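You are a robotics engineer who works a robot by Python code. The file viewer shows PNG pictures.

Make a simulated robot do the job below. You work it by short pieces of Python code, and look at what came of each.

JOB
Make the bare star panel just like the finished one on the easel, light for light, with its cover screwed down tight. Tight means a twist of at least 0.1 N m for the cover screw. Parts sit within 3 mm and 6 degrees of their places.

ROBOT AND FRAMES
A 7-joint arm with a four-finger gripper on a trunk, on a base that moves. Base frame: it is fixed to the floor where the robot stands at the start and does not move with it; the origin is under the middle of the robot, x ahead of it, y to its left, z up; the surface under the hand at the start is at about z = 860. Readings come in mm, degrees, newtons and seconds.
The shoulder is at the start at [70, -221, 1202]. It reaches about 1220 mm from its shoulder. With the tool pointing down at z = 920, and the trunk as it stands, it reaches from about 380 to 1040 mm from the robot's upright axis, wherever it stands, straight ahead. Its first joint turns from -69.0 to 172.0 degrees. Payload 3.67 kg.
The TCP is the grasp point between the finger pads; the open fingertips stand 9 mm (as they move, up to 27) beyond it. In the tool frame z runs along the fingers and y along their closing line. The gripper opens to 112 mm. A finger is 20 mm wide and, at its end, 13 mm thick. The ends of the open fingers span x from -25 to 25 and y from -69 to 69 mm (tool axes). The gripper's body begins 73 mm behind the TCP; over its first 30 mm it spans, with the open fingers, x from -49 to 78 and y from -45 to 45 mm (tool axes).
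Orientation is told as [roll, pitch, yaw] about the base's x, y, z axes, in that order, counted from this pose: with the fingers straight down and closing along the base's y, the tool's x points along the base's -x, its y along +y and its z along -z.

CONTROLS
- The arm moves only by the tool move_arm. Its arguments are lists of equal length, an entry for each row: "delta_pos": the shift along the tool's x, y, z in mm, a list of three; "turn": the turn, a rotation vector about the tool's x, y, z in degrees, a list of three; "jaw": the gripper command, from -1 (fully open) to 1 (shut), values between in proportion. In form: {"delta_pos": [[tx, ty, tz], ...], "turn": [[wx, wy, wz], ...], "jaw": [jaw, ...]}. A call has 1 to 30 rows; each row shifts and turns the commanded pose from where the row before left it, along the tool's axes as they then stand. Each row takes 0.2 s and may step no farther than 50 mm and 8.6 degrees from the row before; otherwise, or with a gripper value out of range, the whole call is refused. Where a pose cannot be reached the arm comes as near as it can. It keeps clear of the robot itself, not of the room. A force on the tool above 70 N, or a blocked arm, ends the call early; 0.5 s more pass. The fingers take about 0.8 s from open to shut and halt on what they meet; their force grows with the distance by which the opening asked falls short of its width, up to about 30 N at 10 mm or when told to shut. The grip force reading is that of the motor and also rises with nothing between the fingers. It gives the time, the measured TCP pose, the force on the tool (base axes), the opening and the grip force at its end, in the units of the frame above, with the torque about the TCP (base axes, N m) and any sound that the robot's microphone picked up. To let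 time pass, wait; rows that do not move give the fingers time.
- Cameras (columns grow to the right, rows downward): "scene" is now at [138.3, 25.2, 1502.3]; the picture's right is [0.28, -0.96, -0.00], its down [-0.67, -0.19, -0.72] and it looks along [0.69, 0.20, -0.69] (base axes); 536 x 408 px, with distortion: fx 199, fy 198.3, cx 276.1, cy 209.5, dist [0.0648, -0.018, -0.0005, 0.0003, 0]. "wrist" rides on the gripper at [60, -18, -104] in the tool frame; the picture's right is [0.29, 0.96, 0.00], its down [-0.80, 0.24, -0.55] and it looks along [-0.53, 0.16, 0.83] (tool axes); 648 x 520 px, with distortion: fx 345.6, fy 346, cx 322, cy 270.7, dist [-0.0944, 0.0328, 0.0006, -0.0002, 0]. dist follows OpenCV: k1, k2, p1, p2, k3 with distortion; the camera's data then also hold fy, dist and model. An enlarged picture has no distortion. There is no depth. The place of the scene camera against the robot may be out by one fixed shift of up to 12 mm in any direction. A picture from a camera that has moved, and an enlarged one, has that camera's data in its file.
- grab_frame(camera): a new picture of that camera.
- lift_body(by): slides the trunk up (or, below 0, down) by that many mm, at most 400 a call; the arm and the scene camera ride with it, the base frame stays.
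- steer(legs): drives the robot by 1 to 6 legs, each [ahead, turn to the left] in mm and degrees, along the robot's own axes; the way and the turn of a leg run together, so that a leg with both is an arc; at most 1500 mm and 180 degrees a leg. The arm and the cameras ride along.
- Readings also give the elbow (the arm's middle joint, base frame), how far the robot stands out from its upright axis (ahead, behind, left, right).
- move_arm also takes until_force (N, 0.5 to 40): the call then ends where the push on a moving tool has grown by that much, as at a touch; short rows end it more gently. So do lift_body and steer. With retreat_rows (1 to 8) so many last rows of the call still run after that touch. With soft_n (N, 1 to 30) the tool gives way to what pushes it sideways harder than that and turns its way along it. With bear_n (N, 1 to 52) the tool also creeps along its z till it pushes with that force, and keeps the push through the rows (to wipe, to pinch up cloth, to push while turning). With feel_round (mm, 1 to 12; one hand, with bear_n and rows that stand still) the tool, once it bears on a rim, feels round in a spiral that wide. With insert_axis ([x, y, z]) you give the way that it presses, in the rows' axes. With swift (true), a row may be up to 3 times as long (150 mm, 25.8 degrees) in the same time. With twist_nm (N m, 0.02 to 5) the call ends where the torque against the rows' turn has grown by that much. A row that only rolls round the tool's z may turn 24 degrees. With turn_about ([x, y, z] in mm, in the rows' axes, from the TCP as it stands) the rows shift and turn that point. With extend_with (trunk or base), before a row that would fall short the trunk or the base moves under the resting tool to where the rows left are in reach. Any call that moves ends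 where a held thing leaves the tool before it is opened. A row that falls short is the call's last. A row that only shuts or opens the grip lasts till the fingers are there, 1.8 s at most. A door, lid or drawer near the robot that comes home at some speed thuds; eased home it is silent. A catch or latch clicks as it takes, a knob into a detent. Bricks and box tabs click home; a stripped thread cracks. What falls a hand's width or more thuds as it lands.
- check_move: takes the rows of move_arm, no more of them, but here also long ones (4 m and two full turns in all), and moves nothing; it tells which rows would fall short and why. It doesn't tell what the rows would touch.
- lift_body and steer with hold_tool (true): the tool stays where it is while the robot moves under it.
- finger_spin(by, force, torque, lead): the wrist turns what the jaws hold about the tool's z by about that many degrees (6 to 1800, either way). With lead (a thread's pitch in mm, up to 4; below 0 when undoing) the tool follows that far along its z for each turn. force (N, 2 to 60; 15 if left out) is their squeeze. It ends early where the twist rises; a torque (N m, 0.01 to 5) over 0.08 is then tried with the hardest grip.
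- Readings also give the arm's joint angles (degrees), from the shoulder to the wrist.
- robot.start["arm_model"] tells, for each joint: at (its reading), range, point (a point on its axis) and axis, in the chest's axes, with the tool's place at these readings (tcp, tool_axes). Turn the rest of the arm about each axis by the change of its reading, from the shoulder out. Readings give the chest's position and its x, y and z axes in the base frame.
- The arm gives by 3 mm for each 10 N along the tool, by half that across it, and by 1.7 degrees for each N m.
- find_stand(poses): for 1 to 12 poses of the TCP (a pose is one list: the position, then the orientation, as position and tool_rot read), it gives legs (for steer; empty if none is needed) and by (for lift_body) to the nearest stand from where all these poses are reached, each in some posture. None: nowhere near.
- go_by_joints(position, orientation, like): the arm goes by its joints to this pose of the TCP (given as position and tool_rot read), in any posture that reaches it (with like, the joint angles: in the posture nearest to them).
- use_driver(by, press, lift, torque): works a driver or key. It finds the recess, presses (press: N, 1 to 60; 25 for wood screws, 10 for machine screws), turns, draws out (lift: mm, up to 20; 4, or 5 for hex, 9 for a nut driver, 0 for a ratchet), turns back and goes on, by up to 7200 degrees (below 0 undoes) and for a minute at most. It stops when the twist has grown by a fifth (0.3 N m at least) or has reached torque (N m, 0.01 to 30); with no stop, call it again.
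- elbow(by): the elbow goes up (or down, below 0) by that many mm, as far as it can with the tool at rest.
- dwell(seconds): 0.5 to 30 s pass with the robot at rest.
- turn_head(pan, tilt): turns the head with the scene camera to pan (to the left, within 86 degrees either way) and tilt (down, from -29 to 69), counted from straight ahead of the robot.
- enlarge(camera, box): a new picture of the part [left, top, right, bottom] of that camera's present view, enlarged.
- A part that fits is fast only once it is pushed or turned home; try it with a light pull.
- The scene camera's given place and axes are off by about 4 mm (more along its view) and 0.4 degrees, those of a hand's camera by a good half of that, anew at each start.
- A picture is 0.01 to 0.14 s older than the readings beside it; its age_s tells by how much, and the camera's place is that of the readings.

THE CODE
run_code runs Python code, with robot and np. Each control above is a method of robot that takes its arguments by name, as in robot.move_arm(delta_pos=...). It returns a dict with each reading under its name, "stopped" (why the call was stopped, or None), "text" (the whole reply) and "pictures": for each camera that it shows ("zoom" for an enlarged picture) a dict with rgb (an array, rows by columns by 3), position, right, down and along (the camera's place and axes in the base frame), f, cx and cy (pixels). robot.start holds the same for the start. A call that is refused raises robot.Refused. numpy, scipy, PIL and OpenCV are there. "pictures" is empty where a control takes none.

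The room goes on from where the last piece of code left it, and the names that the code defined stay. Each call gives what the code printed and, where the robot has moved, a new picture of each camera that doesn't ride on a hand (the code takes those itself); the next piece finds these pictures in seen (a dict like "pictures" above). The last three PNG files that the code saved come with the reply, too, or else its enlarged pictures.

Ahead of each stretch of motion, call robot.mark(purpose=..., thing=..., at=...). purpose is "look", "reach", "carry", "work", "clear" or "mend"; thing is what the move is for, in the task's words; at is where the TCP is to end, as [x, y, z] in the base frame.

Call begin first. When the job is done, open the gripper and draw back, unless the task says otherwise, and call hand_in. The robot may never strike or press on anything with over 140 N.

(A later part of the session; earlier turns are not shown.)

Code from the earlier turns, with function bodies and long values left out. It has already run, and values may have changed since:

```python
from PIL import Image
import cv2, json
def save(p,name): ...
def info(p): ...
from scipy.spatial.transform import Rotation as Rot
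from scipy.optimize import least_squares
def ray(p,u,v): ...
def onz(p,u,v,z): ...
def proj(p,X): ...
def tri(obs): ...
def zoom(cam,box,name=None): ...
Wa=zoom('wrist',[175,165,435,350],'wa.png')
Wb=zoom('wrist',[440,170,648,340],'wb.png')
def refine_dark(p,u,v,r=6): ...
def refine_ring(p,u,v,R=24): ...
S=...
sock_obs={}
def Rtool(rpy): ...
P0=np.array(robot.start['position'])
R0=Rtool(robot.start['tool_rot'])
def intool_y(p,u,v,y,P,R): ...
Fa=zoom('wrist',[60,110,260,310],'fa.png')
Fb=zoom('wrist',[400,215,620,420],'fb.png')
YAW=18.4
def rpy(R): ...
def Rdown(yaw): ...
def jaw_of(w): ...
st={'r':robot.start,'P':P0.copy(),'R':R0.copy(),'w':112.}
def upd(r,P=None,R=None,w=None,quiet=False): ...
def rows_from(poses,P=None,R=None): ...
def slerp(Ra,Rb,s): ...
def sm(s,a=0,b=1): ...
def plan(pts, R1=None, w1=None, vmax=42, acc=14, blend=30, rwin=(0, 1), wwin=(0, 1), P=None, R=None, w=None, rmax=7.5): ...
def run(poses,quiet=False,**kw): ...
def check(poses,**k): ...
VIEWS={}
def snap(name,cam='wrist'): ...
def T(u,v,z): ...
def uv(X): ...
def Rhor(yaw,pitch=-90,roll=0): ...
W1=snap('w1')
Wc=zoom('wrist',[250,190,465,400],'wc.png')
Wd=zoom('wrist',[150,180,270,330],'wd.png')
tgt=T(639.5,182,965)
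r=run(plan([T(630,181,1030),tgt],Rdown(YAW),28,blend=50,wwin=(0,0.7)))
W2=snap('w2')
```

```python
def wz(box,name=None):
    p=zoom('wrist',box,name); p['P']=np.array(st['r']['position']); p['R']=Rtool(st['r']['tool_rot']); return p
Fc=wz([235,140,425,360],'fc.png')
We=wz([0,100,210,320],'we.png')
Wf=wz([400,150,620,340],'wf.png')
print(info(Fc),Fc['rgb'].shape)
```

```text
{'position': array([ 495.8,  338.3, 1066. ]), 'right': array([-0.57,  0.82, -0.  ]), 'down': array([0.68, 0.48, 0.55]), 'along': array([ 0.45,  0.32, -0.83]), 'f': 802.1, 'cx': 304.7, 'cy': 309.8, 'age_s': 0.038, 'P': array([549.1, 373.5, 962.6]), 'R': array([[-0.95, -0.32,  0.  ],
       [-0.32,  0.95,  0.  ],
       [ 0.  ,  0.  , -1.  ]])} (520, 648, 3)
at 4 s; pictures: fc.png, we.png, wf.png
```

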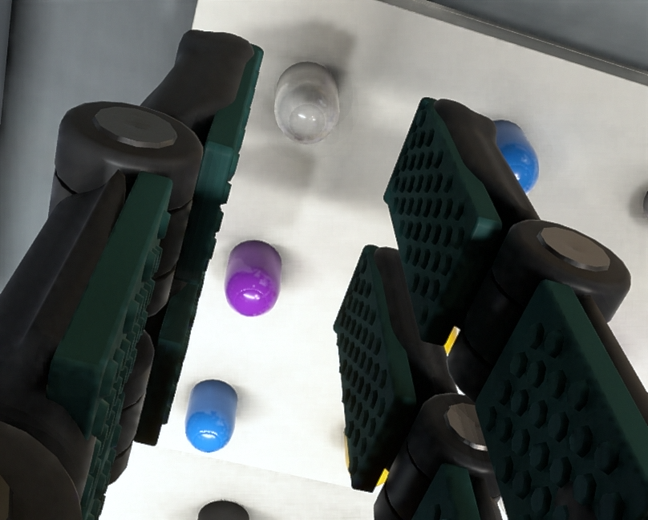

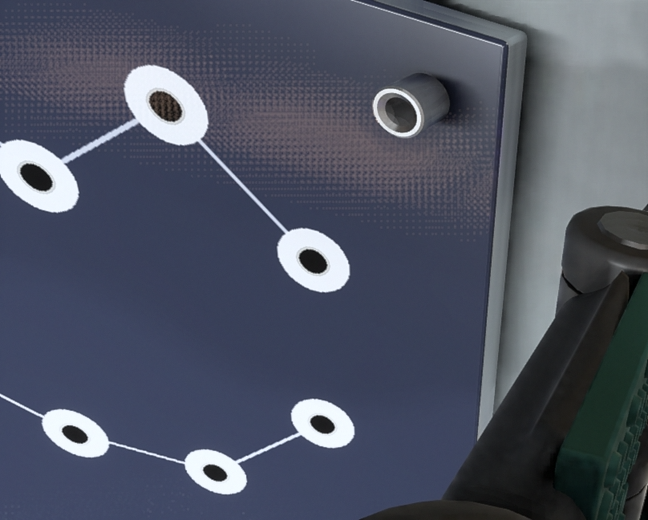

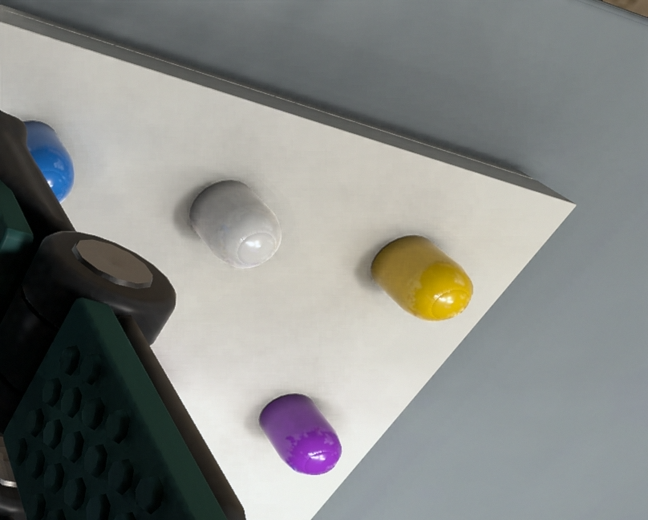

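```python
def ring_fit(p,u,v,R):
    # ellipse fit to the outer rim of a white socket ring
    g=p['rgb'].astype(np.float32).mean(2)
    from scipy import ndimage as ndi
    for it in range(2):
        pts=[]
        for a in np.linspace(0,2*np.pi,72,endpoint=False):
            rr=np.arange(0,R,0.25); xs=u+rr*np.cos(a); ys=v+rr*np.sin(a)
            if xs[-1]<0 or ys[-1]<0 or xs[-1]>g.shape[1]-1 or ys[-1]>g.shape[0]-1: continue
            pr=ndi.map_coordinates(g,[ys,xs],order=1)
            hi=pr.max(); lo=np.median(pr[-8:])
            if hi-lo<50: continue
            th=(hi+lo)/2; i=np.where(pr>th)[0][-1]
            if i>=len(rr)-2: continue
            t=rr[i]+0.25*(pr[i]-th)/(pr[i]-pr[i+1]); pts.append((u+t*np.cos(a),v+t*np.sin(a)))
        pts=np.array(pts,np.float32)
        for _ in range(3):
            (cx,cy),(A,B),an=cv2.fitEllipse(pts)
            c,s=np.cos(np.radians(an)),np.sin(np.radians(an)); d=pts-[cx,cy]
            q=np.hypot((d[:,0]*c+d[:,1]*s)/(A/2),(-d[:,0]*s+d[:,1]*c)/(B/2))-1
            keep=np.abs(q)<max(2.0*q.std(),0.01); pts=pts[keep]
        u,v=cx,cy
    return u,v,A,B
OBS={}
for k,(a,b) in S.items(): OBS[k]=[(Wa,*ring_fit(Wa,*b,25)[:2])]
for k,a in {'B2':(237,119),'B1':(320,219),'A1':(305,340),'A2':(212,379)}.items(): OBS[k].append((Wd,*ring_fit(Wd,*a,36)[:2]))
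for k,a in {'B2':(165,105),'B1':(313,260),'A1':(322,423),'A2':(215,472),'A3':(75,433),'B3':(36,176)}.items():
    f=ring_fit(We,*a,56); OBS[k].append((We,*f[:2])); print(k,np.array(f))
OBS['pNL']=[(Wa,589,161),(Wd,409,133),(We,398,112)]
OBS['tNL']=[(Wb,620,55),(Wc,558,148),(Wf,576,205)]
OBS['cNL']=[(Wa,622,112),(Wd,476,82),(We,505,44)]
for k,o in OBS.items():
    if len(o)>1: X,e=tri(o); print(k,uv(X),e)
def camR(p): 
    M=np.stack([p['right'],p['down'],p['along']],1); U,_,Vt=np.linalg.svd(M); return U@Vt
for n in ('w0','w1','w2'):
    p=VIEWS[n]; print(n,p['R'].T@(p['position']-p['P']),Rot.from_matrix(p['R'].T@camR(p)).as_rotvec(degrees=True))
```

```text
B2 [165.75 104.66  62.4   97.33]
B1 [313.07 259.73  54.92  79.16]
A1 [322.34 422.97  43.68  66.92]
A2 [215.16 471.38  38.86  65.86]
A3 [ 75.   432.83  39.42  72.33]
B3 [ 36.71 175.68  55.08  94.99]
A1 [752.75  60.21 869.32] [0.15, 0.41, 0.28]
A2 [782.8   25.91 869.77] [0.21, 0.44, 0.25]
A3 [778.36 -14.71 870.22] [0.03, 0.03]
B1 [695.83  60.22 869.45] [0.26, 0.59, 0.55]
B2 [663.12  28.   870.03] [0.45, 0.72, 0.71]
B3 [691.21  -6.63 870.2 ] [0.34, 0.34]
pNL [643.22  88.8  885.16] [0.42, 0.78, 0.78]
tNL [613.77 361.04 875.01] [1.51, 0.78, 1.08]
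cNL [625.99 105.94 868.79] [0.57, 0.77, 0.93]
w0 [  60.66  -19.99 -102.51] [-28.79 -21.46  71.13]
w1 [  61.37  -17.84 -102.4 ] [-28.82 -21.53  71.24]
w2 [  61.69  -16.58 -103.4 ] [-28.81 -21.53  71.08]
at 4 s; pictures: none, as the robot has not moved
```

```python
# nominal camera in the tool frame
Rc_nom=Rot.from_rotvec(np.radians([-28.81,-21.51,71.15])).as_matrix()
def corr(p,m):
    q=dict(p); Rc=camR(p); Rt=Rc@Rc_nom.T
    Rn=Rt@Rot.from_rotvec(np.radians(m[3:6])).as_matrix()@Rc_nom
    q['position']=p['position']+Rt@m[:3]; q['right'],q['down'],q['along']=Rn[:,0],Rn[:,1],Rn[:,2]; return q
def ba(OBS,sig=0.0):
    keys=[k for k in OBS if len(OBS[k])>1]
    X0=np.array([tri(OBS[k])[0] for k in keys])
    def res(x):
        m=x[:6]; zp=x[6]; X=x[7:].reshape(-1,3); out=[]
        for k,Xk in zip(keys,X):
            for p,u,v in OBS[k]:
                q=corr(p,m); dist=np.linalg.norm(Xk-q['position'])
                out+=list((proj(q,Xk)-[u,v])/q['f']*dist/(0.15 if k[0] in 'AB' else 0.4))
            if k[0] in 'AB': out.append((Xk[2]-zp)/0.05)
        out+=list(m[:3]/2.0)+list(m[3:]/0.25)
        return np.array(out)
    s=least_squares(res,np.r_[np.zeros(6),869,X0.ravel()])
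    return s,keys
s,keys=ba(OBS); M=s.x[:6]; print('mount',M,'zp',s.x[6],'rms',np.sqrt(np.mean(s.fun**2)))
for k,X in zip(keys,s.x[7:].reshape(-1,3)): print(k,uv(X),tri([(corr(p,M),u,v) for p,u,v in OBS[k]])[1])
# finger corners in the camera frame (tool axes), by opening
def dir_tool(p,u,v,m=None):
    q=corr(p,M if m is None else m); Rt=camR(p)@Rc_nom.T; return Rt.T@ray(q,u,v)[1]
FC=[(Fa,379,85,25,-56.05,0),(Fa,372,228,5,-56.05,0),(Fa,366,287,-5,-56.05,0),(Fa,361,399,-25,-56.05,0),
    (Fb,239,37,25,56.05,0),(Fb,178,138,5,56.05,0),(Fb,147,185,-5,56.05,0),(Fb,98,267,-25,56.05,0),
    (Fc,263,50,25,-13.8,1),(Fc,422,98,25,13.8,1),(Fc,384,199,5,13.8,1),(Fc,364,247,-5,13.8,1),(Fc,333,327,-25,13.8,1)]
def fres(x,m=None):
    c=x[:3]; out=[]
    for p,u,v,X,Y,j in FC:
        d=dir_tool(p,u,v,m); Xs=np.sign(X)*(15+(x[5] if abs(X)>15 else -x[5])); Q=np.array([Xs,Y+np.sign(Y)*x[6],9 if j==0 else x[3]])-c
        out+=list(Q-d*(Q@d))
    return np.array(out+[x[4],x[6]*0.3])
f=least_squares(fres,[60,-18,-104,26,0,10,0]); print(f.x,np.abs(f.fun).max()); 
f=least_squares(lambda x:fres(x,np.zeros(6)),[60,-18,-104,26,0,10,0]); print(f.x,np.abs(f.fun).max())
```

```text
mount [ 5.7  -1.06 -0.   -0.06  0.16 -0.12] zp 872.4261704976984 rms 0.5204702720808836
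A1 [743.2   61.41 872.42] [0.03, 0.07, 0.04]
A2 [773.24  27.52 872.42] [0.05, 0.13, 0.08]
A3 [769.41 -12.5  872.42] [0.01, 0.01]
B1 [687.19  61.27 872.43] [0.01, 0.03, 0.03]
B2 [655.23  29.18 872.43] [0.03, 0.06, 0.05]
B3 [683.34  -4.75 872.43] [0.02, 0.02]
pNL [635.17  89.4  888.22] [0.12, 0.17, 0.06]
tNL [606.38 360.73 875.63] [0.44, 0.34, 0.14]
cNL [618.08 106.29 872.09] [0.08, 0.17, 0.09]
[  62.23  -18.35 -107.01   26.57   -0.      9.89    0.18] 0.3428710274916824
[  62.56  -18.06 -106.78   26.39   -0.      9.9     0.13] 0.4039613183114028
at 4 s; pictures: none, as the robot has not moved
```

```python
Cg=np.array([60.4,-18.0,-103.6])
def vkey(p): return tuple(np.round(p['position'],1))
def ba2(OBS,sp=0.15,sr=0.015,extra=None):
    keys=[k for k in OBS if len(OBS[k])>1]
    vk=sorted({vkey(p) for k in keys for p,_,_ in OBS[k]}); nv=len(vk)
    X0=np.array([tri(OBS[k])[0] for k in keys])
    def res(x):
        m=x[:6]; zp=x[6]; g=x[7:11]; dv=x[11:11+6*nv].reshape(-1,6); X=x[11+6*nv:].reshape(-1,3); out=[]
        cache={}
        for k,Xk in zip(keys,X):
            for p,u,v in OBS[k]:
                if id(p) not in cache: cache[id(p)]=corr(p,m+dv[vk.index(vkey(p))])
                q=cache[id(p)]; dist=np.linalg.norm(Xk-q['position'])
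                out+=list((proj(q,Xk)-[u,v])/q['f']*dist/(0.1 if k[0] in 'AB' else 0.4))
            if k[0] in 'AB': out.append((Xk[2]-zp)/0.05)
        c=Cg+m[:3]
        out+=list(fres([c[0],c[1],c[2]+g[3],g[0],0,g[1],g[2]],m)/0.25)+[g[3]/0.7]
        out+=list(m[:3]/3.0)+list(m[3:]/0.25)+list((dv/np.array([sp]*3+[sr]*3)).ravel())
        return np.array(out)
    s=least_squares(res,np.r_[np.zeros(6),872,26.5,10,0,0,np.zeros(6*nv),X0.ravel()])
    cov=np.linalg.pinv(s.jac.T@s.jac); sd=np.sqrt(np.diag(cov))
    print('mount',s.x[:6],'sd',sd[:6],'zp',round(s.x[6],2),round(sd[6],2),'g',s.x[7:11],'chi2',round(2*s.cost,1),'n',len(s.fun)-len(s.x))
    return s.x[:6],dict(zip(keys,s.x[11+6*nv:].reshape(-1,3))),dict(zip(vk,s.x[11:11+6*nv].reshape(-1,6)))
for sp,sr in ((0.05,0.005),(0.2,0.02),(0.6,0.06)):
    M,PT,DV=ba2(OBS,sp,sr); print({k:uv(v) for k,v in PT.items()}); print(DV)
```

```text
mount [ 2.29 -0.45 -4.03 -0.06  0.2  -0.09] sd [0.2  0.11 0.75 0.02 0.03 0.03] zp 875.16 0.8 g [27.02  9.98  0.47 -0.2 ] chi2 80.6 n 66
{'A1': array([747.37,  61.38, 875.15]), 'A2': array([777.49,  27.33, 875.15]), 'A3': array([773.64, -12.91, 875.15]), 'B1': array([691.14,  61.25, 875.16]), 'B2': array([659.  ,  29.03, 875.19]), 'B3': array([687.19,  -5.11, 875.17]), 'pNL': array([638.98,  89.49, 890.88]), 'tNL': array([609.8 , 360.91, 879.61]), 'cNL': array([621.82, 106.48, 874.68])}
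{(np.float64(386.4), np.float64(275.9), np.float64(1249.2)): array([-0.01, -0.12, -0.05,  0.01, -0.  ,  0.  ]), (np.float64(453.0), np.float64(140.3), np.float64(1246.4)): array([ 0.05,  0.09, -0.02, -0.01,  0.  , -0.  ]), (np.float64(495.8), np.float64(338.3), np.float64(1066.0)): array([-0.01,  0.02,  0.07, -0.  ,  0.  ,  0.  ])}
mount [ 1.89 -0.48 -3.33 -0.08  0.17 -0.16] sd [0.23 0.16 0.76 0.05 0.06 0.06] zp 875.04 0.88 g [26.66  9.91  0.23 -0.18] chi2 33.8 n 66
{'A1': array([747.63,  61.82, 875.03]), 'A2': array([777.75,  27.87, 875.03]), 'A3': array([773.91, -12.25, 875.02]), 'B1': array([691.48,  61.65, 875.04]), 'B2': array([659.46,  29.46, 875.05]), 'B3': array([687.64,  -4.52, 875.04]), 'pNL': array([639.34,  89.79, 890.83]), 'tNL': array([610.24, 361.66, 878.52]), 'cNL': array([622.2 , 106.72, 874.67])}
{(np.float64(386.4), np.float64(275.9), np.float64(1249.2)): array([ 0.14, -0.23, -0.16,  0.02, -0.  , -0.  ]), (np.float64(453.0), np.float64(140.3), np.float64(1246.4)): array([ 0.09,  0.31, -0.03, -0.03,  0.01, -0.01]), (np.float64(495.8), np.float64(338.3), np.float64(1066.0)): array([-0.13, -0.09,  0.18,  0.  , -0.  ,  0.01])}
mount [ 1.91 -0.26 -3.16 -0.02  0.12 -0.13] sd [0.27 0.27 0.77 0.09 0.09 0.08] zp 875.52 1.27 g [26.55  9.89  0.16 -0.17] chi2 18.5 n 66
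{'A1': array([747.54,  61.6 , 875.52]), 'A2': array([777.65,  27.66, 875.52]), 'A3': array([773.77, -12.41, 875.52]), 'B1': array([691.45,  61.47, 875.52]), 'B2': array([659.48,  29.36, 875.52]), 'B3': array([687.62,  -4.59, 875.52]), 'pNL': array([639.43,  89.61, 891.14]), 'tNL': array([610.93, 362.12, 877.38]), 'cNL': array([622.34, 106.51, 874.97])}
{(np.float64(386.4), np.float64(275.9), np.float64(1249.2)): array([ 0.4 , -0.21, -0.3 ,  0.03, -0.01, -0.03]), (np.float64(453.0), np.float64(140.3), np.float64(1246.4)): array([ 0.12,  0.57,  0.02, -0.05,  0.01,  0.01]), (np.float64(495.8), np.float64(338.3), np.float64(1066.0)): array([-0.34, -0.37,  0.28,  0.02, -0.  ,  0.02])}
at 4 s; pictures: none, as the robot has not moved
```

```python
M,PT,DV=ba2(OBS,0.2,0.02)
from scipy import ndimage as ndi
def C(p): return corr(p,M)
def contour_col(p,u,v,R=70):
    hsv=cv2.cvtColor(p['rgb'],cv2.COLOR_RGB2HSV); f=p['rgb'].astype(np.float32)
    ch=(f.max(2)-f.min(2))/(f.max(2)+1)
    m=(ch>0.27).astype(np.uint8); m=ndi.binary_fill_holes(m); lab,n=ndi.label(m); mm=(lab==lab[v,u]).astype(np.uint8)
    c=max(cv2.findContours(mm,cv2.RETR_EXTERNAL,cv2.CHAIN_APPROX_NONE)[0],key=len)[:,0,:].astype(float)
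    return c
def hull_dist(h,pts):
    a=h; b=np.roll(h,-1,0); e=b-a; n=np.stack([e[:,1],-e[:,0]],1); n/=np.linalg.norm(n,axis=1)[:,None]+1e-9
    if ((h.mean(0)-a)*n).sum(1).mean()>0: n=-n
    return ((pts[:,None,:]-a[None])*n[None]).sum(2).max(1)
def rev_hull(q,X,prof):
    a=np.linspace(0,2*np.pi,40,endpoint=False)
    pts=np.concatenate([np.stack([X[0]+r*np.cos(a),X[1]+r*np.sin(a),np.full(40,z)],1) for r,z in prof])
    px=proj(q,pts); idx=cv2.convexHull(px.astype(np.float32),returnPoints=False)[:,0]; return px[idx]
def light_prof(r,z0,z1): return [(r,z0)]+[(r*np.cos(t),z1-r+r*np.sin(t)) for t in np.linspace(0,1.5,9)]
LC={(0,0):[(Wb,540,125),(Wc,489,178),(Wf,420,275)],(1,0):[(Wb,478,236),(Wc,449,252),(Wf,297,425)],(1,3):[(Wc,185,186),(Fc,254,270)],(2,3):[(Wc,162,260),(Fc,211,410)],
    (0,2):[(Wb,272,130),(Wc,307,130)],(1,1):[(Wb,355,238),(Wc,363,230)],(2,0):[(Wb,426,330),(Wc,412,318)],(1,2):[(Wc,276,208)],(2,2):[(Wc,248,280)]}
LCc={k:[(C(p),contour_col(p,u,v)[::3]) for p,u,v in o] for k,o in LC.items()}
ks=list(LC)
def lres(x):
    out=[]
    for i,k in enumerate(ks):
        X=T(x[3+2*i],x[4+2*i],0)
        for q,c in LCc[k]: out+=list((hull_dist(rev_hull(q,X,light_prof(*x[:3])),c)+0.5))
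    return np.array(out)
x0=[7.2,877,898]+sum([[634+50*k[0],332-50*k[1]] for k in ks],[])
s=least_squares(lres,x0,loss='soft_l1',diff_step=None,x_scale=1.0); print(s.x[:3],np.std(s.fun))
LP={k:s.x[3+2*i:5+2*i] for i,k in enumerate(ks)}
for k in ks: print(k,LP[k])
```

```text
mount [ 1.89 -0.48 -3.33 -0.08  0.17 -0.16] sd [0.23 0.16 0.76 0.05 0.06 0.06] zp 875.04 0.88 g [26.66  9.91  0.23 -0.18] chi2 33.8 n 66
[  6.9  877.23 898.46] 0.9528005186666664
(0, 0) [635.43 333.23]
(1, 0) [685.66 333.45]
(1, 3) [686.01 183.08]
(2, 3) [736.14 183.28]
(0, 2) [635.88 232.54]
(1, 1) [685.95 282.82]
(2, 0) [735.87 333.09]
(1, 2) [685.94 233.08]
(2, 2) [736.04 233.19]
at 4 s; pictures: none, as the robot has not moved
```

```python
def tp(name=None):
    r=robot.grab_frame(camera='wrist'); p=r['pictures']['wrist']
    Rt=camR(p)@Rc_nom.T; P=p['position']-Rt@Cg
    p['P']=P; p['R']=Rt
    if name: VIEWS[name]=p; save(p,name+'.png')
    st['Pt']=P; st['Rt']=Rt
    return P,Rt
def rebase(rot=True):
    P,Rt=tp(); st['P']=P.copy()
    if rot: st['R']=Rt.copy()
    return P,Rt
def show(tag=''):
    P,Rt=tp(); print(tag,'true',uv(P),'rpy',rpy(Rt),'cmd',uv(st['P']))
def grip(w,**kw):
    return run([(st['P'],st['R'],w)],**kw)
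def Luv(r,c): return np.array([635.75+50.1*r+0.08*(c-1.5), 333.15-50.03*c+0.15*(r-1)])
rebase(); show()
g=Luv(0,3); tgt=T(*g,908)
robot.mark(purpose='reach',thing='white light',at=[float(x) for x in tgt])
r=run(plan([T(*g,940),tgt],Rdown(YAW),24,vmax=20,acc=8),until_force=8); show()
tp('w3')
if not r['stopped']:
    r=grip(0); show(); tp('w4'); Fd=wz([235,140,425,360],'fd.png')
```

```text
true [637.67 182.52 962.42] rpy [-0.03 -0.03 18.46] cmd [637.67 182.52 962.42]
t 7.0 pos [547.5, 375.2, 908.7] rot [-0.1, 0.1, 18.4] F [0.5, 0.3, 0.0] T [0.02, 0.02, 0.01] w 24.4 g 0.2 stop None | cmd [545.63 374.27 908.  ]
 true [637.28 182.04 908.27] rpy [-0.01  0.02 18.49] cmd [635.87 182.91 908.  ]
t 7.6 pos [546.4, 373.0, 909.5] rot [-0.1, 0.1, 18.4] F [0.2, 0.2, 0.0] T [0.01, 0.0, -0.01] w 10.1 g 29.5 stop None | cmd [545.63 374.27 908.  ]
 true [637.35 181.83 909.08] rpy [-0.05  0.1  18.42] cmd [635.87 182.91 908.  ]
at 8 s; pictures: scene, w3.png, w4.png, fd.png
```

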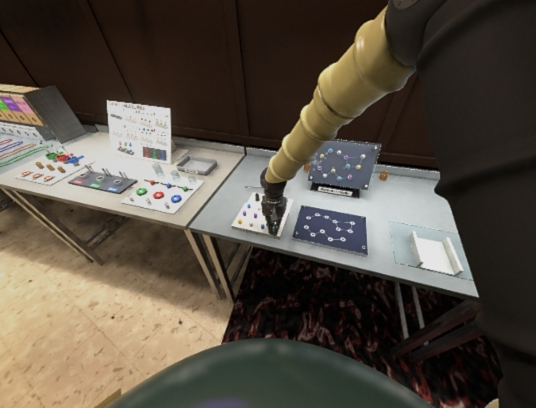

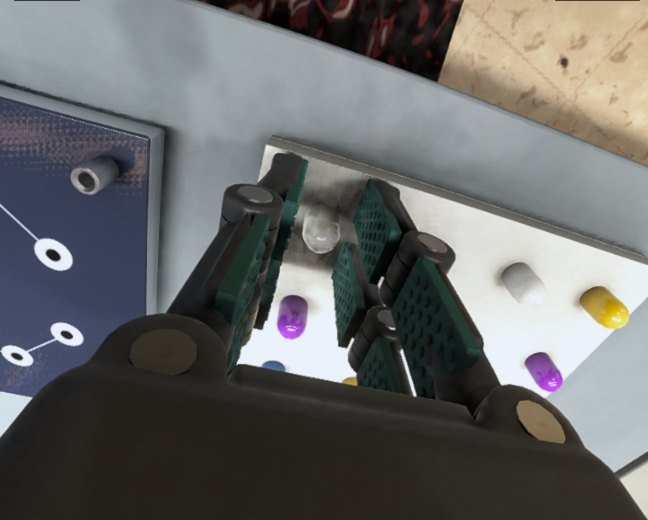

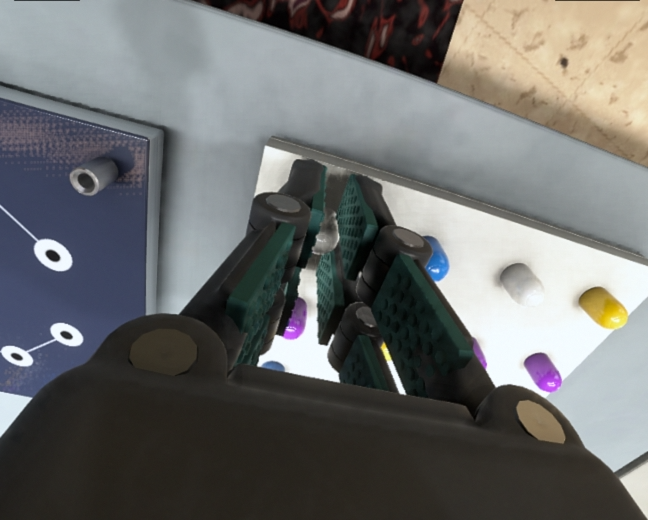

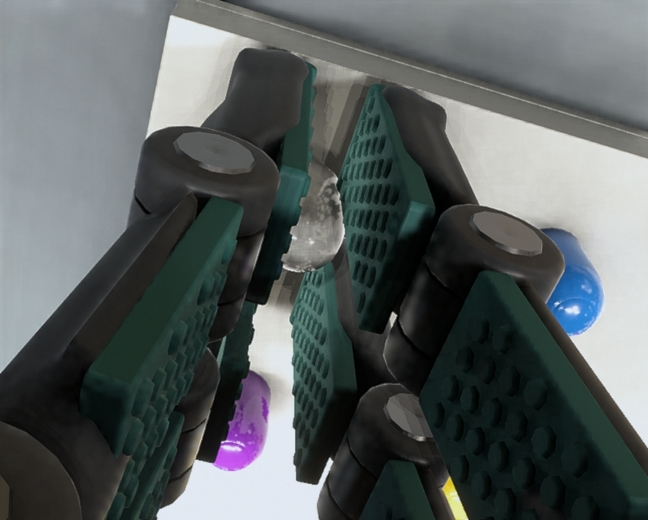

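```python
SK={}
for k in S:
    SK[k]=uv(PT[k])[:2] if k in PT else uv(onz(C(OBS[k][0][0]),*OBS[k][0][1:],875.05))[:2]
print(SK)
g=SK['B2']; tgt=T(*g,932)
robot.mark(purpose='carry',thing='white light',at=[float(x) for x in T(*g,906)])
p0=uv(st['P'])
r=run(plan([T(p0[0],p0[1],958),T(*g,958),tgt],vmax=40,acc=10,blend=20)); show()
tp('w5'); Fe=wz([270,160,390,300],'fe.png')
px=proj(seen['scene'],T(*g,895)); G3=zoom('scene',[px[0]-33,px[1]-28,px[0]+33,px[1]+22],'g3.png')
```

```text
{'A1': array([747.63,  61.82]), 'A2': array([777.75,  27.87]), 'A3': array([773.91, -12.25]), 'A4': array([755.89, -48.96]), 'A5': array([717.86, -65.12]), 'A6': array([ 719.96, -111.22]), 'A7': array([ 768.07, -119.06]), 'B1': array([691.48,  61.65]), 'B2': array([659.46,  29.46]), 'B3': array([687.64,  -4.52]), 'B4': array([655.63, -39.25]), 'B5': array([669.79, -85.32])}
t 10.1 pos [617.5, 235.7, 933.3] rot [0.0, 0.1, 18.4] F [-0.8, 0.8, -0.3] T [-0.01, 0.02, 0.04] w 10.1 g 29.7 stop None | cmd [616.45 236.11 932.  ]
 true [659.83  28.3  933.18] rpy [-0.08 -0.   18.42] cmd [659.46  29.46 932.  ]
at 10 s; pictures: scene, w5.png, fe.png, g3.png
```

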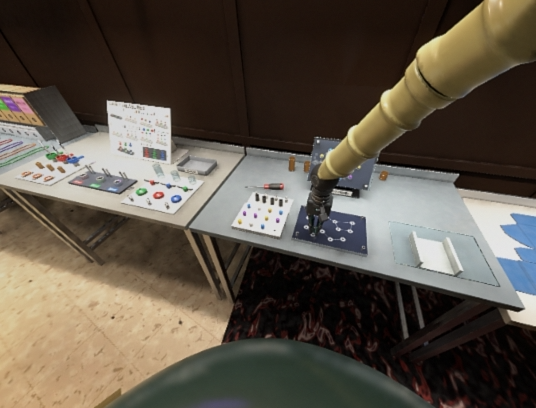

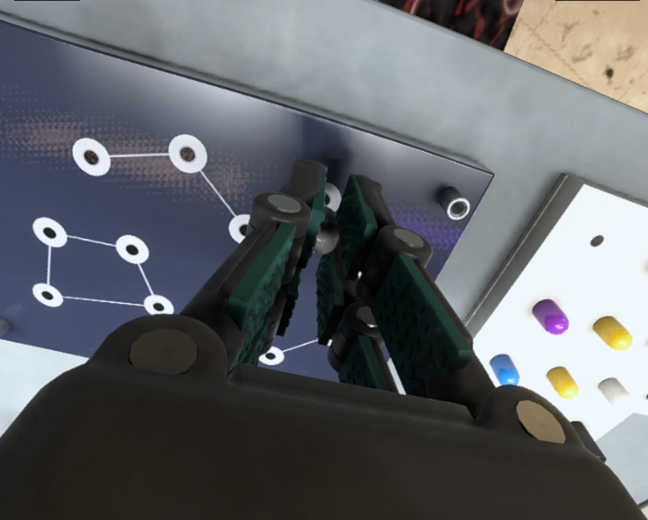

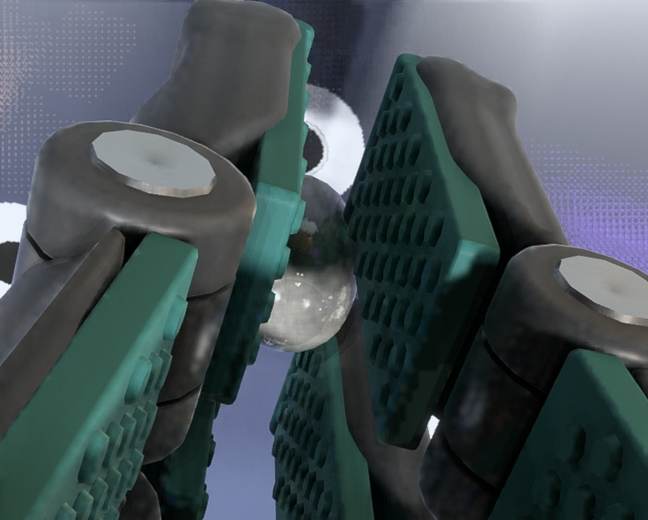

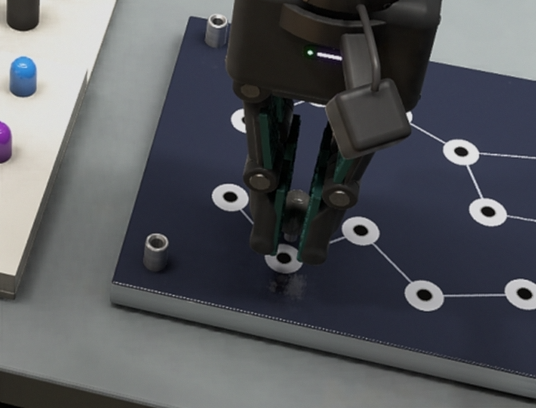

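```python
def wz(box,name=None):
    p=zoom('wrist',box,name); Rt=camR(p)@Rc_nom.T; p['R']=Rt; p['P']=p['position']-Rt@Cg; return p
ZP=875.05
def see_sockets(keys,Z=None):
    p0=wz([0,0,648,520]); got={}
    for k in keys:
        X=T(*SK[k],ZP); c=proj(C(VIEWS[Z]),X)
        if not(25<c[0]<623 and 22<c[1]<400): continue
        box=[max(c[0]-54,0),max(c[1]-43,0),0,0]; box[2]=box[0]+108; box[3]=box[1]+86
        p=wz(box); q=C(p); c=proj(q,X)
        a=np.linspace(0,2*np.pi,60); ring=proj(q,X+np.stack([9*np.cos(a),9*np.sin(a),0*a],1)); R=np.linalg.norm(ring-c,axis=1).max()
        try: u,v,A,B=ring_fit(p,*c,R*1.3)
        except Exception as e: print(k,'fail'); continue
        # perspective offset of the ellipse centre
        (eu,ev),(A0,B0),_=cv2.fitEllipse(ring.astype(np.float32)); u-=eu-c[0]; v-=ev-c[1]
        got[k]=(p,u,v); print(k,uv(onz(q,u,v,ZP))[:2]-SK[k],'size',round(A/A0,3),round(B/B0,3))
    return got
got=see_sockets(['B5','B4','A5','A6','A7'],'w5')
for k,o in got.items(): OBS[k].append(o)
def overlay(p,curves,name,col=(255,0,0)):
    im=p['rgb'].copy()
    for c in curves: cv2.polylines(im,[np.round(np.array(c)*16).astype(np.int32)],True,col,1,cv2.LINE_AA,4)
    Image.fromarray(im).save(name)
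q=C(Fe); Pt=Fe['P']
overlay(Fe,[rev_hull(q,Pt+T(du,dv,0),light_prof(7,Pt[2]-31.9,Pt[2]-10.6)) for du,dv in [(0,0),(-1.5,0)]],'o.png')
M,PT,DV=ba2(OBS,0.2,0.02)
print({k:uv(v) for k,v in PT.items()})
```

```text
B5 [ 1.07 -0.17] size 1.017 1.022
B4 [0.99 0.08] size 1.016 1.018
A5 [ 1.32 -0.07] size 1.021 1.022
A6 [ 1.33 -0.32] size 1.022 1.024
A7 [ 1.59 -0.39] size 1.023 1.026
mount [ 2.07 -0.5  -3.23 -0.08  0.07 -0.2 ] sd [0.22 0.14 0.76 0.05 0.05 0.05] zp 875.48 0.85 g [26.63  9.91  0.22 -0.17] chi2 46.9 n 76
{'A1': array([748.08,  61.82, 875.48]), 'A2': array([778.27,  27.87, 875.48]), 'A3': array([774.47, -12.27, 875.47]), 'A5': array([718.47, -64.61, 875.48]), 'A6': array([ 720.61, -110.74,  875.48]), 'A7': array([ 768.82, -118.6 ,  875.49]), 'B1': array([691.88,  61.62, 875.48]), 'B2': array([659.88,  29.44, 875.48]), 'B3': array([688.1 ,  -4.53, 875.47]), 'B4': array([656.16, -38.76, 875.48]), 'B5': array([670.36, -84.83, 875.48]), 'pNL': array([639.71,  89.72, 891.15]), 'tNL': array([610.44, 361.47, 878.67]), 'cNL': array([622.59, 106.62, 874.96])}
at 10 s; pictures: o.png
```

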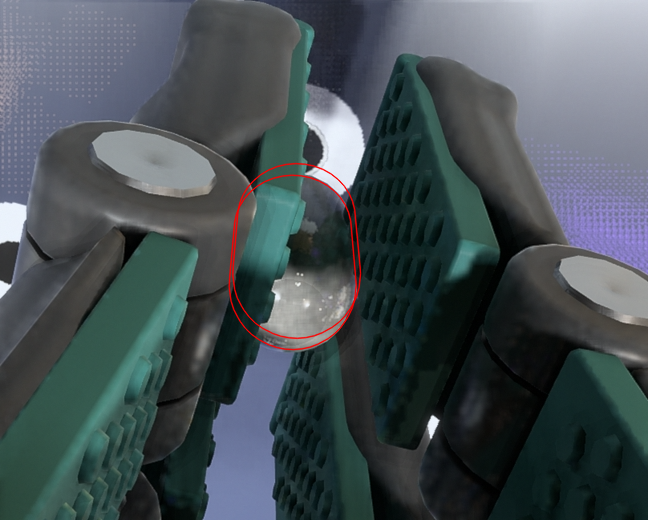

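```python
ZP=875.45
for k in S:
    SK[k]=uv(PT[k])[:2] if k in PT else uv(onz(C(OBS[k][0][0]),*OBS[k][0][1:],ZP))[:2]
FILLED=set()
def find_rings(keys):
    r=robot.grab_frame(camera='wrist'); p0=r['pictures']['wrist']; got={}
    for k in keys:
        X=T(*SK[k],ZP); c=proj(C(p0),X)
        if not(30<c[0]<618 and 25<c[1]<380): continue
        l=int(np.clip(c[0]-54,0,540)); t=int(np.clip(c[1]-43,0,434))
        p=wz([l,t,l+108,t+86]); q=C(p); c=proj(q,X)
        a=np.linspace(0,2*np.pi,60); ring=proj(q,X+np.stack([9.1*np.cos(a),9.1*np.sin(a),0*a],1)); R=np.linalg.norm(ring-c,axis=1).max()
        try: u,v,A,B=ring_fit(p,*c,R*1.35)
        except Exception as e: continue
        (eu,ev),(A0,B0),_=cv2.fitEllipse(ring.astype(np.float32)); u-=eu-c[0]; v-=ev-c[1]
        if abs(A/A0-1)<0.04 and abs(B/B0-1)<0.04 and np.hypot(u-c[0],v-c[1])<R*0.4: got[k]=(p,u,v)
    return p0,got
def locate(tipz=35,verbose=True):
    # tip point of the tool relative to the panel model, from the sockets in view
    p0,got=find_rings([k for k in S if k not in FILLED])
    def res(dv):
        out=[]
        for k,(p,u,v) in got.items():
            q=corr(p,M+dv); X=T(*SK[k],ZP); out+=list((proj(q,X)-[u,v])/q['f']*np.linalg.norm(X-q['position'])/0.15)
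        return np.array(out+list(dv[:3]/0.5)+list(dv[3:]/0.05))
    s=least_squares(res,np.zeros(6)); dv=s.x
    def tip(m):
        q=corr(p0,m); Rt=camR(q)@(Rot.from_rotvec(np.radians(M[3:])).as_matrix()@Rc_nom).T
        return q['position']-Rt@(Cg+M[:3])+Rt@[0,0,tipz]
    a,b=tip(M),tip(M+dv)
    if verbose: print('rings',list(got),'tip(read)',uv(a),'tip(seen)',uv(b),'rms',round(float(np.sqrt(np.mean(s.fun**2))),2))
    return b,got
tip,got=locate(); d=T(*SK['B2'],0)-tip; d[2]=0; print(uv(d))
Pt,Rt=tp(); dz=Pt[2]-st['P'][2]
tgt=st['P']+d; tgt[2]=905.5-dz
r=run(plan([np.array([tgt[0],tgt[1],926-dz]),tgt],vmax=5,acc=4,blend=3),until_force=6); show(); print(r['text'])
locate(); tp('w6')
```

```text
rings ['A5', 'A6', 'A7', 'B4', 'B5'] tip(read) [659.83  28.25 898.18] tip(seen) [659.54  28.43 897.76] rms 0.28
[0.34 1.01 0.  ]
t 12.0 pos [617.3, 235.7, 915.0] rot [0.0, 0.1, 18.4] F [-1.2, -0.6, -0.5] T [0.02, -0.03, 0.0] w 10.1 g 29.9 stop stopped in row 7: the force on the tool changed by as much as was asked; the commanded pose now lies on the row's line, as far along as the tool got | cmd [617.3 235.7 915. ]
time_s: 12.0
position: [617.3, 235.7, 915.0]
tool_rot: [0.0, 0.1, 18.4]
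wrist_force: [-1.2, -0.6, -0.5]
torque: [0.02, -0.03, 0.0]
gripper_width: 10.1
grasp_force: 29.9
joint angles: [132.9, -4.7, 26.0, 108.2, -32.1, -30.7, 49.7]
elbow: [500.1, -6.2, 1530.4]
joints allow a turn about the tool's z of: [70.0, -250.0]
trunk travel left (down, up): [-650.0, 190.0]
robot x, y, heading: [2.1, -1.9, 18.2]
stands out: [729.0, 280.0, 300.0, 300.0]
chest position: [-0.7, 0.7, 1204.9]
chest axes: [[0.9499, 0.3124, 0.0001], [-0.3124, 0.9499, 0.0001], [0.0, -0.0002, 1.0]]
head pan, tilt: [16.1, 43.9]
stopped in row 7: the force on the tool changed by as much as was asked; the commanded pose now lies on the row's line, as far along as the tool got
 true [659.7   29.16 914.62] rpy [-0.11  0.04 18.49] cmd [660.14  28.8  915.  ]
time_s: 12.0
position: [617.3, 235.7, 915.0]
tool_rot: [0.0, 0.1, 18.4]
wrist_force: [-1.2, -0.6, -0.5]
torque: [0.02, -0.03, 0.0]
gripper_width: 10.1
grasp_force: 29.9
joint angles: [132.9, -4.7, 26.0, 108.2, -32.1, -30.7, 49.7]
elbow: [500.1, -6.2, 1530.4]
joints allow a turn about the tool's z of: [70.0, -250.0]
trunk travel left (down, up): [-650.0, 190.0]
robot x, y, heading: [2.1, -1.9, 18.2]
stands out: [729.0, 280.0, 300.0, 300.0]
chest position: [-0.7, 0.7, 1204.9]
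chest axes: [[0.9499, 0.3124, 0.0001], [-0.3124, 0.9499, 0.0001], [0.0, -0.0002, 1.0]]
head pan, tilt: [16.1, 43.9]
stopped in row 7: the force on the tool changed by as much as was asked; the commanded pose now lies on the row's line, as far along as the tool got
rings ['A5', 'B4', 'B5'] tip(read) [659.68  29.09 879.62] tip(seen) [659.48  29.57 878.9 ] rms 0.58
at 12 s; pictures: scene, w6.png
```

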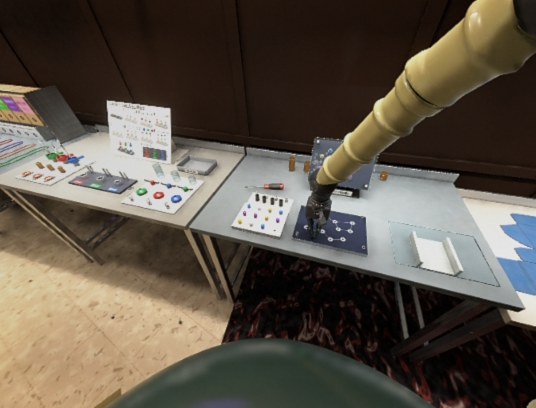

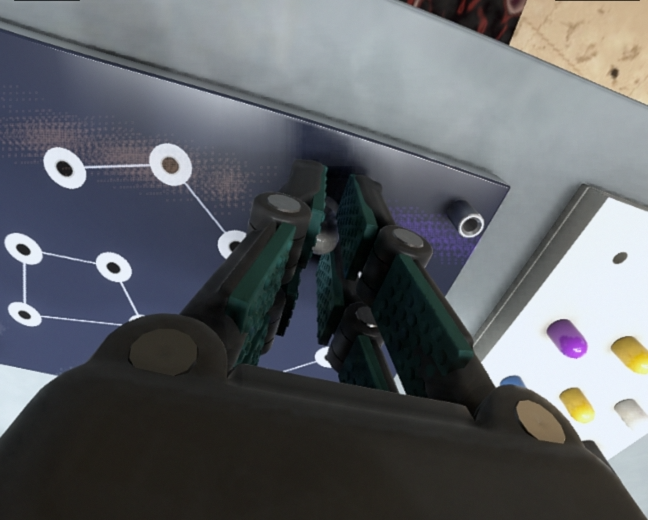

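```python
Ff=wz([270,160,390,300],'ff.png')
q=C(Ff); Pt=Ff['P']; a=np.linspace(0,2*np.pi,60)
def circ(X,r): return np.array(X)+np.stack([r*np.cos(a),r*np.sin(a),0*a],1)
overlay(Ff,[rev_hull(q,Pt,light_prof(7,Pt[2]-31.9,Pt[2]-10.6)),proj(q,circ(T(*SK['B2'],ZP),9.1))],'o.png')
g=SK['B2'];px=proj(seen['scene'],T(*g,885)); G3=zoom('scene',[px[0]-20,px[1]-16,px[0]+20,px[1]+14],'g3.png')
```

```text
at 12 s; pictures: ff.png, o.png, g3.png
```

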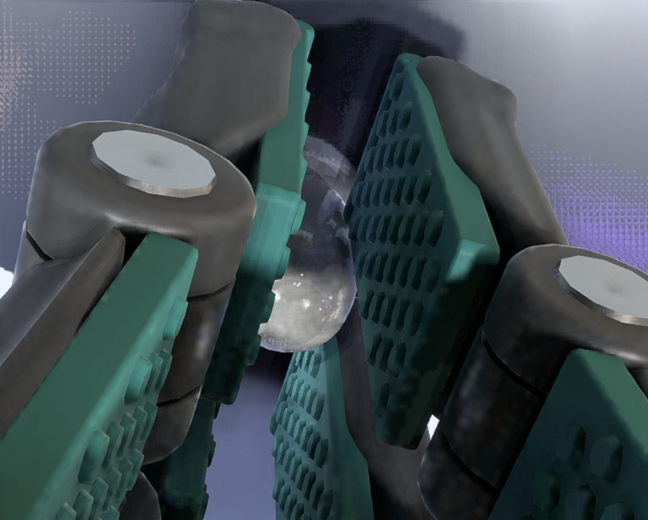

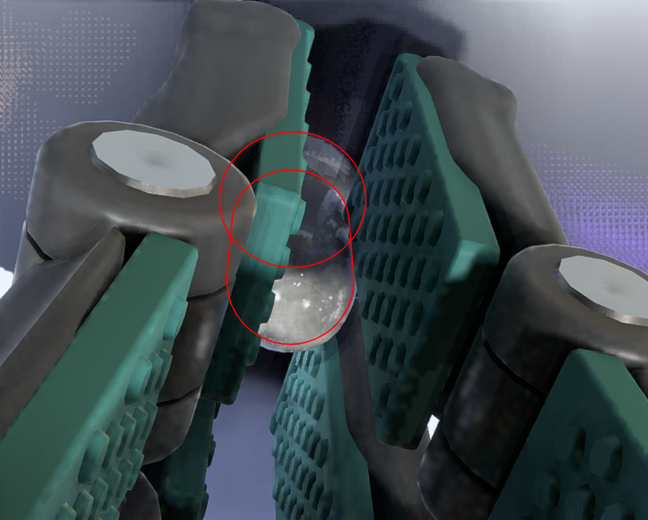

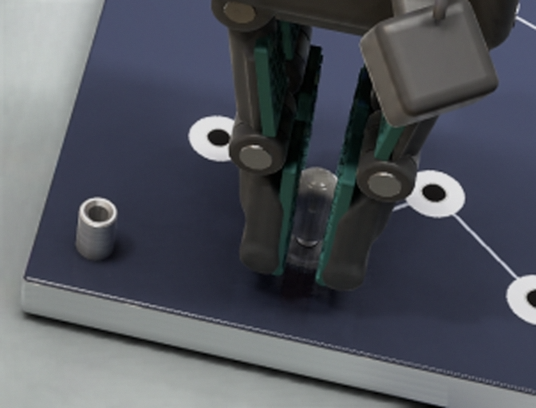

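```python
robot.mark(purpose='work',thing='white light',at=[float(x) for x in T(*SK['B2'],906.5)])
r=robot.move_arm(delta_pos=[[0,0,0]]*3,turn=[[0,0,0]]*3,jaw=[1]*3,bear_n=12,feel_round=1.5); upd(r); print(r['text']); show(); locate()
Ff=wz([270,160,390,300],'ff.png')
g=SK['B2'];px=proj(seen['scene'],T(*g,885)); G3=zoom('scene',[px[0]-20,px[1]-16,px[0]+20,px[1]+14],'g3.png')
```

```text
t 15.3 pos [617.7, 235.1, 907.3] rot [0.3, 0.0, 18.3] F [-0.3, -0.9, -7.5] T [0.0, 0.02, 0.0] w 10.1 g 29.4 stop stopped in row 3: it sank and bears again, or is held from two sides; the commanded pose is now the measured one | cmd [617.7 235.1 907.3]
time_s: 15.3
position: [617.7, 235.1, 907.3]
tool_rot: [0.3, 0.0, 18.3]
wrist_force: [-0.3, -0.9, -7.5]
mean force: [-1.04, -0.94, 6.41]
torque: [0.0, 0.02, 0.0]
gripper_width: 10.1
grasp_force: 29.4
joint angles: [132.5, -5.1, 25.6, 108.3, -31.9, -29.7, 49.6]
elbow: [500.1, -1.6, 1525.9]
joints allow a turn about the tool's z of: [70.0, -250.0]
the tool went since the first touch: [0.0, -0.2, -5.1]
trunk travel left (down, up): [-650.0, 190.0]
robot x, y, heading: [2.1, -1.9, 18.2]
stands out: [729.0, 280.0, 300.0, 300.0]
chest position: [-0.2, 0.8, 1204.6]
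chest axes: [[0.9499, 0.3124, -0.0003], [-0.3124, 0.9499, 0.0002], [0.0004, -0.0001, 1.0]]
head pan, tilt: [16.1, 43.9]
heard: snap
stopped in row 3: it sank and bears again, or is held from two sides; the commanded pose is now the measured one
 true [659.19  29.09 907.51] rpy [ 0.18  0.05 18.46] cmd [660.33  28.1  907.3 ]
rings ['A5', 'B3', 'B4', 'B5'] tip(read) [659.17  29.2  872.51] tip(seen) [659.51  29.48 871.71] rms 0.63
at 15 s; pictures: scene, ff.png, g3.png
```

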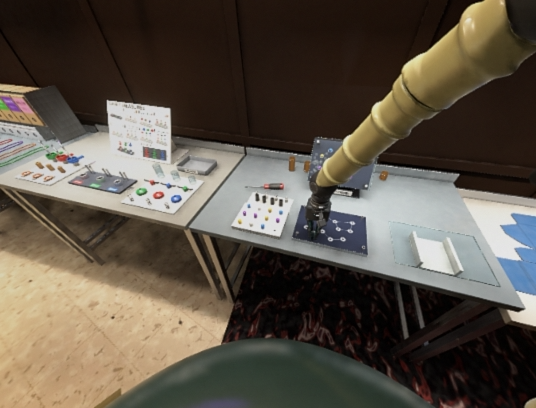

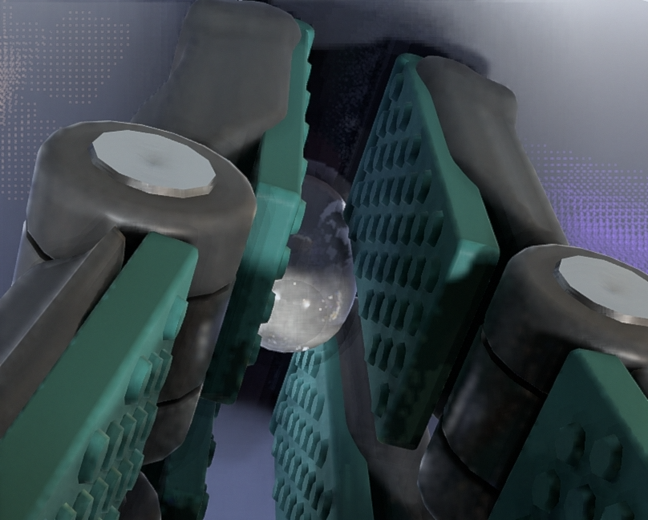

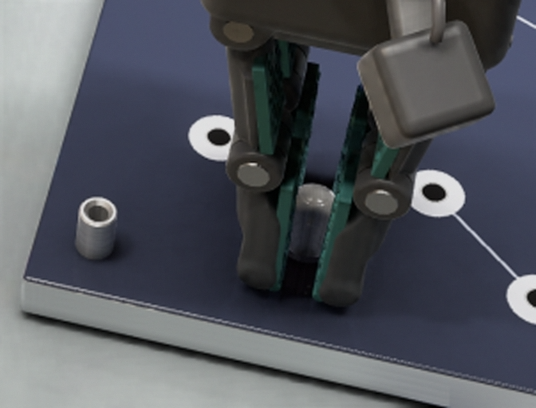

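```python
FILLED.add('B2')
LCc={k:[(C(p),contour_col(p,u,v)[::3]) for p,u,v in o] for k,o in LC.items()}
s=least_squares(lres,x0,loss='soft_l1'); print(s.x[:3]); LP={k:s.x[3+2*i:5+2*i] for i,k in enumerate(ks)}
A_=np.array([[1,k[0],k[1]] for k in ks]); Lco=np.linalg.lstsq(A_,np.array([LP[k] for k in ks]),rcond=None)[0]; print(Lco)
def Luv(r,c): return np.array([1,r,c])@Lco
def mk(purpose,thing,X): robot.mark(purpose=purpose,thing=thing,at=[round(float(x),1) for x in X])
def err():
    P,Rt=tp(); e=P-st['P']; return e
def heard(r): return [l for l in r['text'].split('\n') if l.startswith('heard')]
Rd=Rdown(YAW); WO=21
def release(thing,w=WO):
    mk('clear',thing,st['P']); r=grip(w,quiet=True); return r
def fetch(rc,name,off=np.zeros(3)):
    g=Luv(*rc); p0=uv(st['P']); tgt=T(*g,908.5)-off
    poses=plan([T(p0[0],p0[1],952),T(g[0],g[1],952)-off,tgt],Rd,WO,vmax=45,acc=10,blend=18)
    c=check(poses[:30])
    if 'every row' not in c: print(c); return False
    mk('reach',name,tgt); r=run(poses,quiet=True)
    if r['stopped']: return False
    P,_=tp(); e=uv(P-T(*g,908.5)); print('at light: off',e,'track',uv(P-st['P']),'F',r['wrist_force'])
    if np.abs(e).max()>3: return False
    r=grip(0,quiet=True); P,_=tp(); st['zg']=P[2]; print('grip w',r['gripper_width'],'F',r['wrist_force'],'off',uv(P-T(*g,908.5)))
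    return 8<r['gripper_width']<13
def bring(k,name,off=np.zeros(3)):
    g=SK[k]; p0=uv(st['P']); tgt=T(*g,926)-off
    poses=plan([T(p0[0],p0[1],960),T(g[0],g[1],960)-off,tgt],Rd,0,vmax=45,acc=10,blend=18)
    c=check(poses[:30])
    if 'every row' not in c: print(c); return False
    mk('carry',name,T(*g,907)); r=run(poses,quiet=True)
    print('over socket: track',uv(err()),'w',r['gripper_width'],heard(r))
    return not r['stopped'] and 8<r['gripper_width']<13
rebase()
r=release('white light'); print(r['gripper_width'],r['wrist_force']); show()
ok=fetch((2,1),'white light') and bring('A7','white light'); print(ok)
tip,got=locate(); print(uv(tip)[:2]-SK['A7']); tp('w7')
Fe=wz([270,160,390,300],'fe.png')
px=proj(seen['scene'],T(*SK['A7'],890)); G3=zoom('scene',[px[0]-45,px[1]-28,px[0]+21,px[1]+32],'g3.png')
```

```text
[  6.9  877.13 898.41]
[[635.64 333.04]
 [ 50.25   0.25]
 [  0.18 -50.08]]
21.2 [0.3, -0.3, 0.3]
 true [659.56  29.34 911.08] rpy [ 0.19  0.08 18.41] cmd [659.19  29.09 907.51]
at light: off [2.58 0.02 0.97] track [2.58 0.02 0.97] F [0.3, 0.4, 0.1]
grip w 9.9 F [-0.6, -0.4, 0.1] off [1.92 0.22 0.24]
over socket: track [ 1.97 -0.64  2.3 ] w 9.9 []
True
rings ['A2', 'A3', 'A4', 'A5', 'A6'] tip(read) [ 770.8  -119.28  893.3 ] tip(seen) [ 770.79 -119.24  892.64] rms 0.99
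[ 1.97 -0.64]
at 24 s; pictures: scene, w7.png, fe.png, g3.png
```

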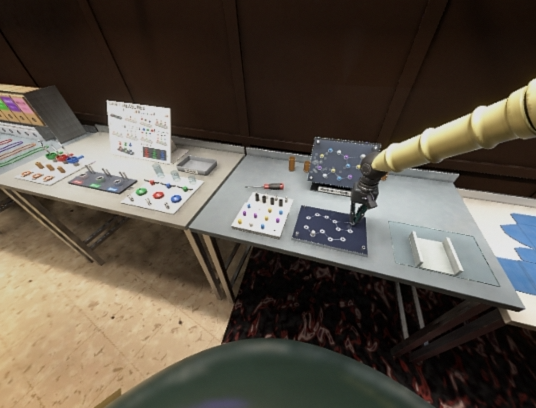

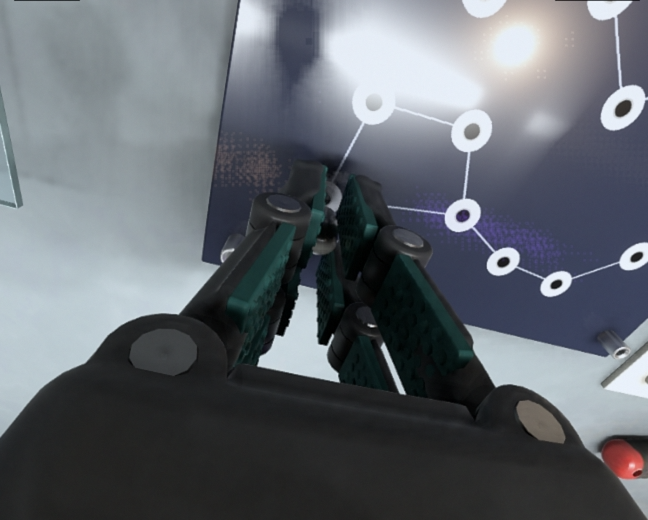

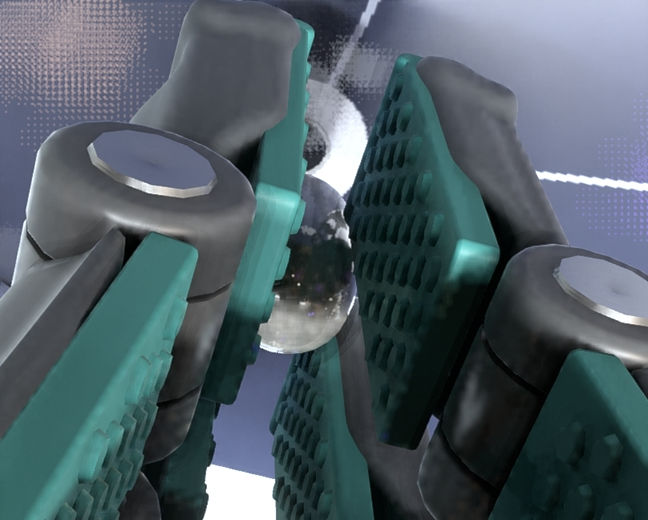

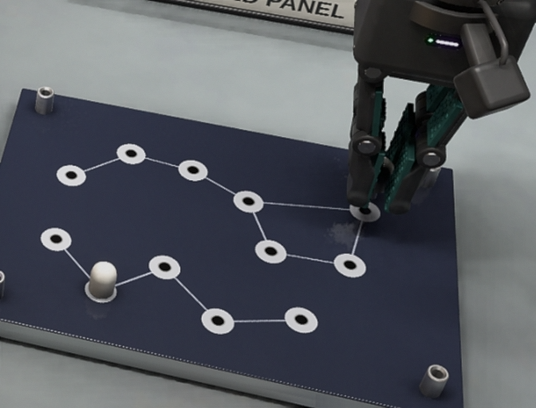

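```python
def press(k,name,zend=903.0):
    tip,got=locate(verbose=False); Pt,Rt=tp()
    st['P']=Pt.copy()
    d=T(*SK[k],0)-tip; d[2]=0
    if np.linalg.norm(d)>4: print('far off',d); return False
    top=Pt+d; 
    def at(z): return (np.array([top[0],top[1],z]),Rd,0)
    z0=Pt[2]
    zs=[z0-2.0,z0-5.5]+list(np.linspace(z0-9,zend,5))+[zend]
    mk('work',name,T(*SK[k],907)); r=run([at(z) for z in zs],quiet=True,until_force=20)
    P,Rt=tp(); print(k,'corr',uv(d)[:2],len(got),'end',uv(P)-[*SK[k],0],'F',r['wrist_force'],heard(r),r['stopped'])
    st['snap']=any('snap' in h for h in heard(r))
    return st['snap']
print(press('A7','white light'))
Fe=wz([270,160,390,300],'fe.png')
```

```text
A7 corr [-1.97  0.64] 5 end [ -0.87   0.68 906.53] F [-0.5, -2.1, 11.5] ['heard: snap'] None
True
at 25 s; pictures: scene, fe.png
```

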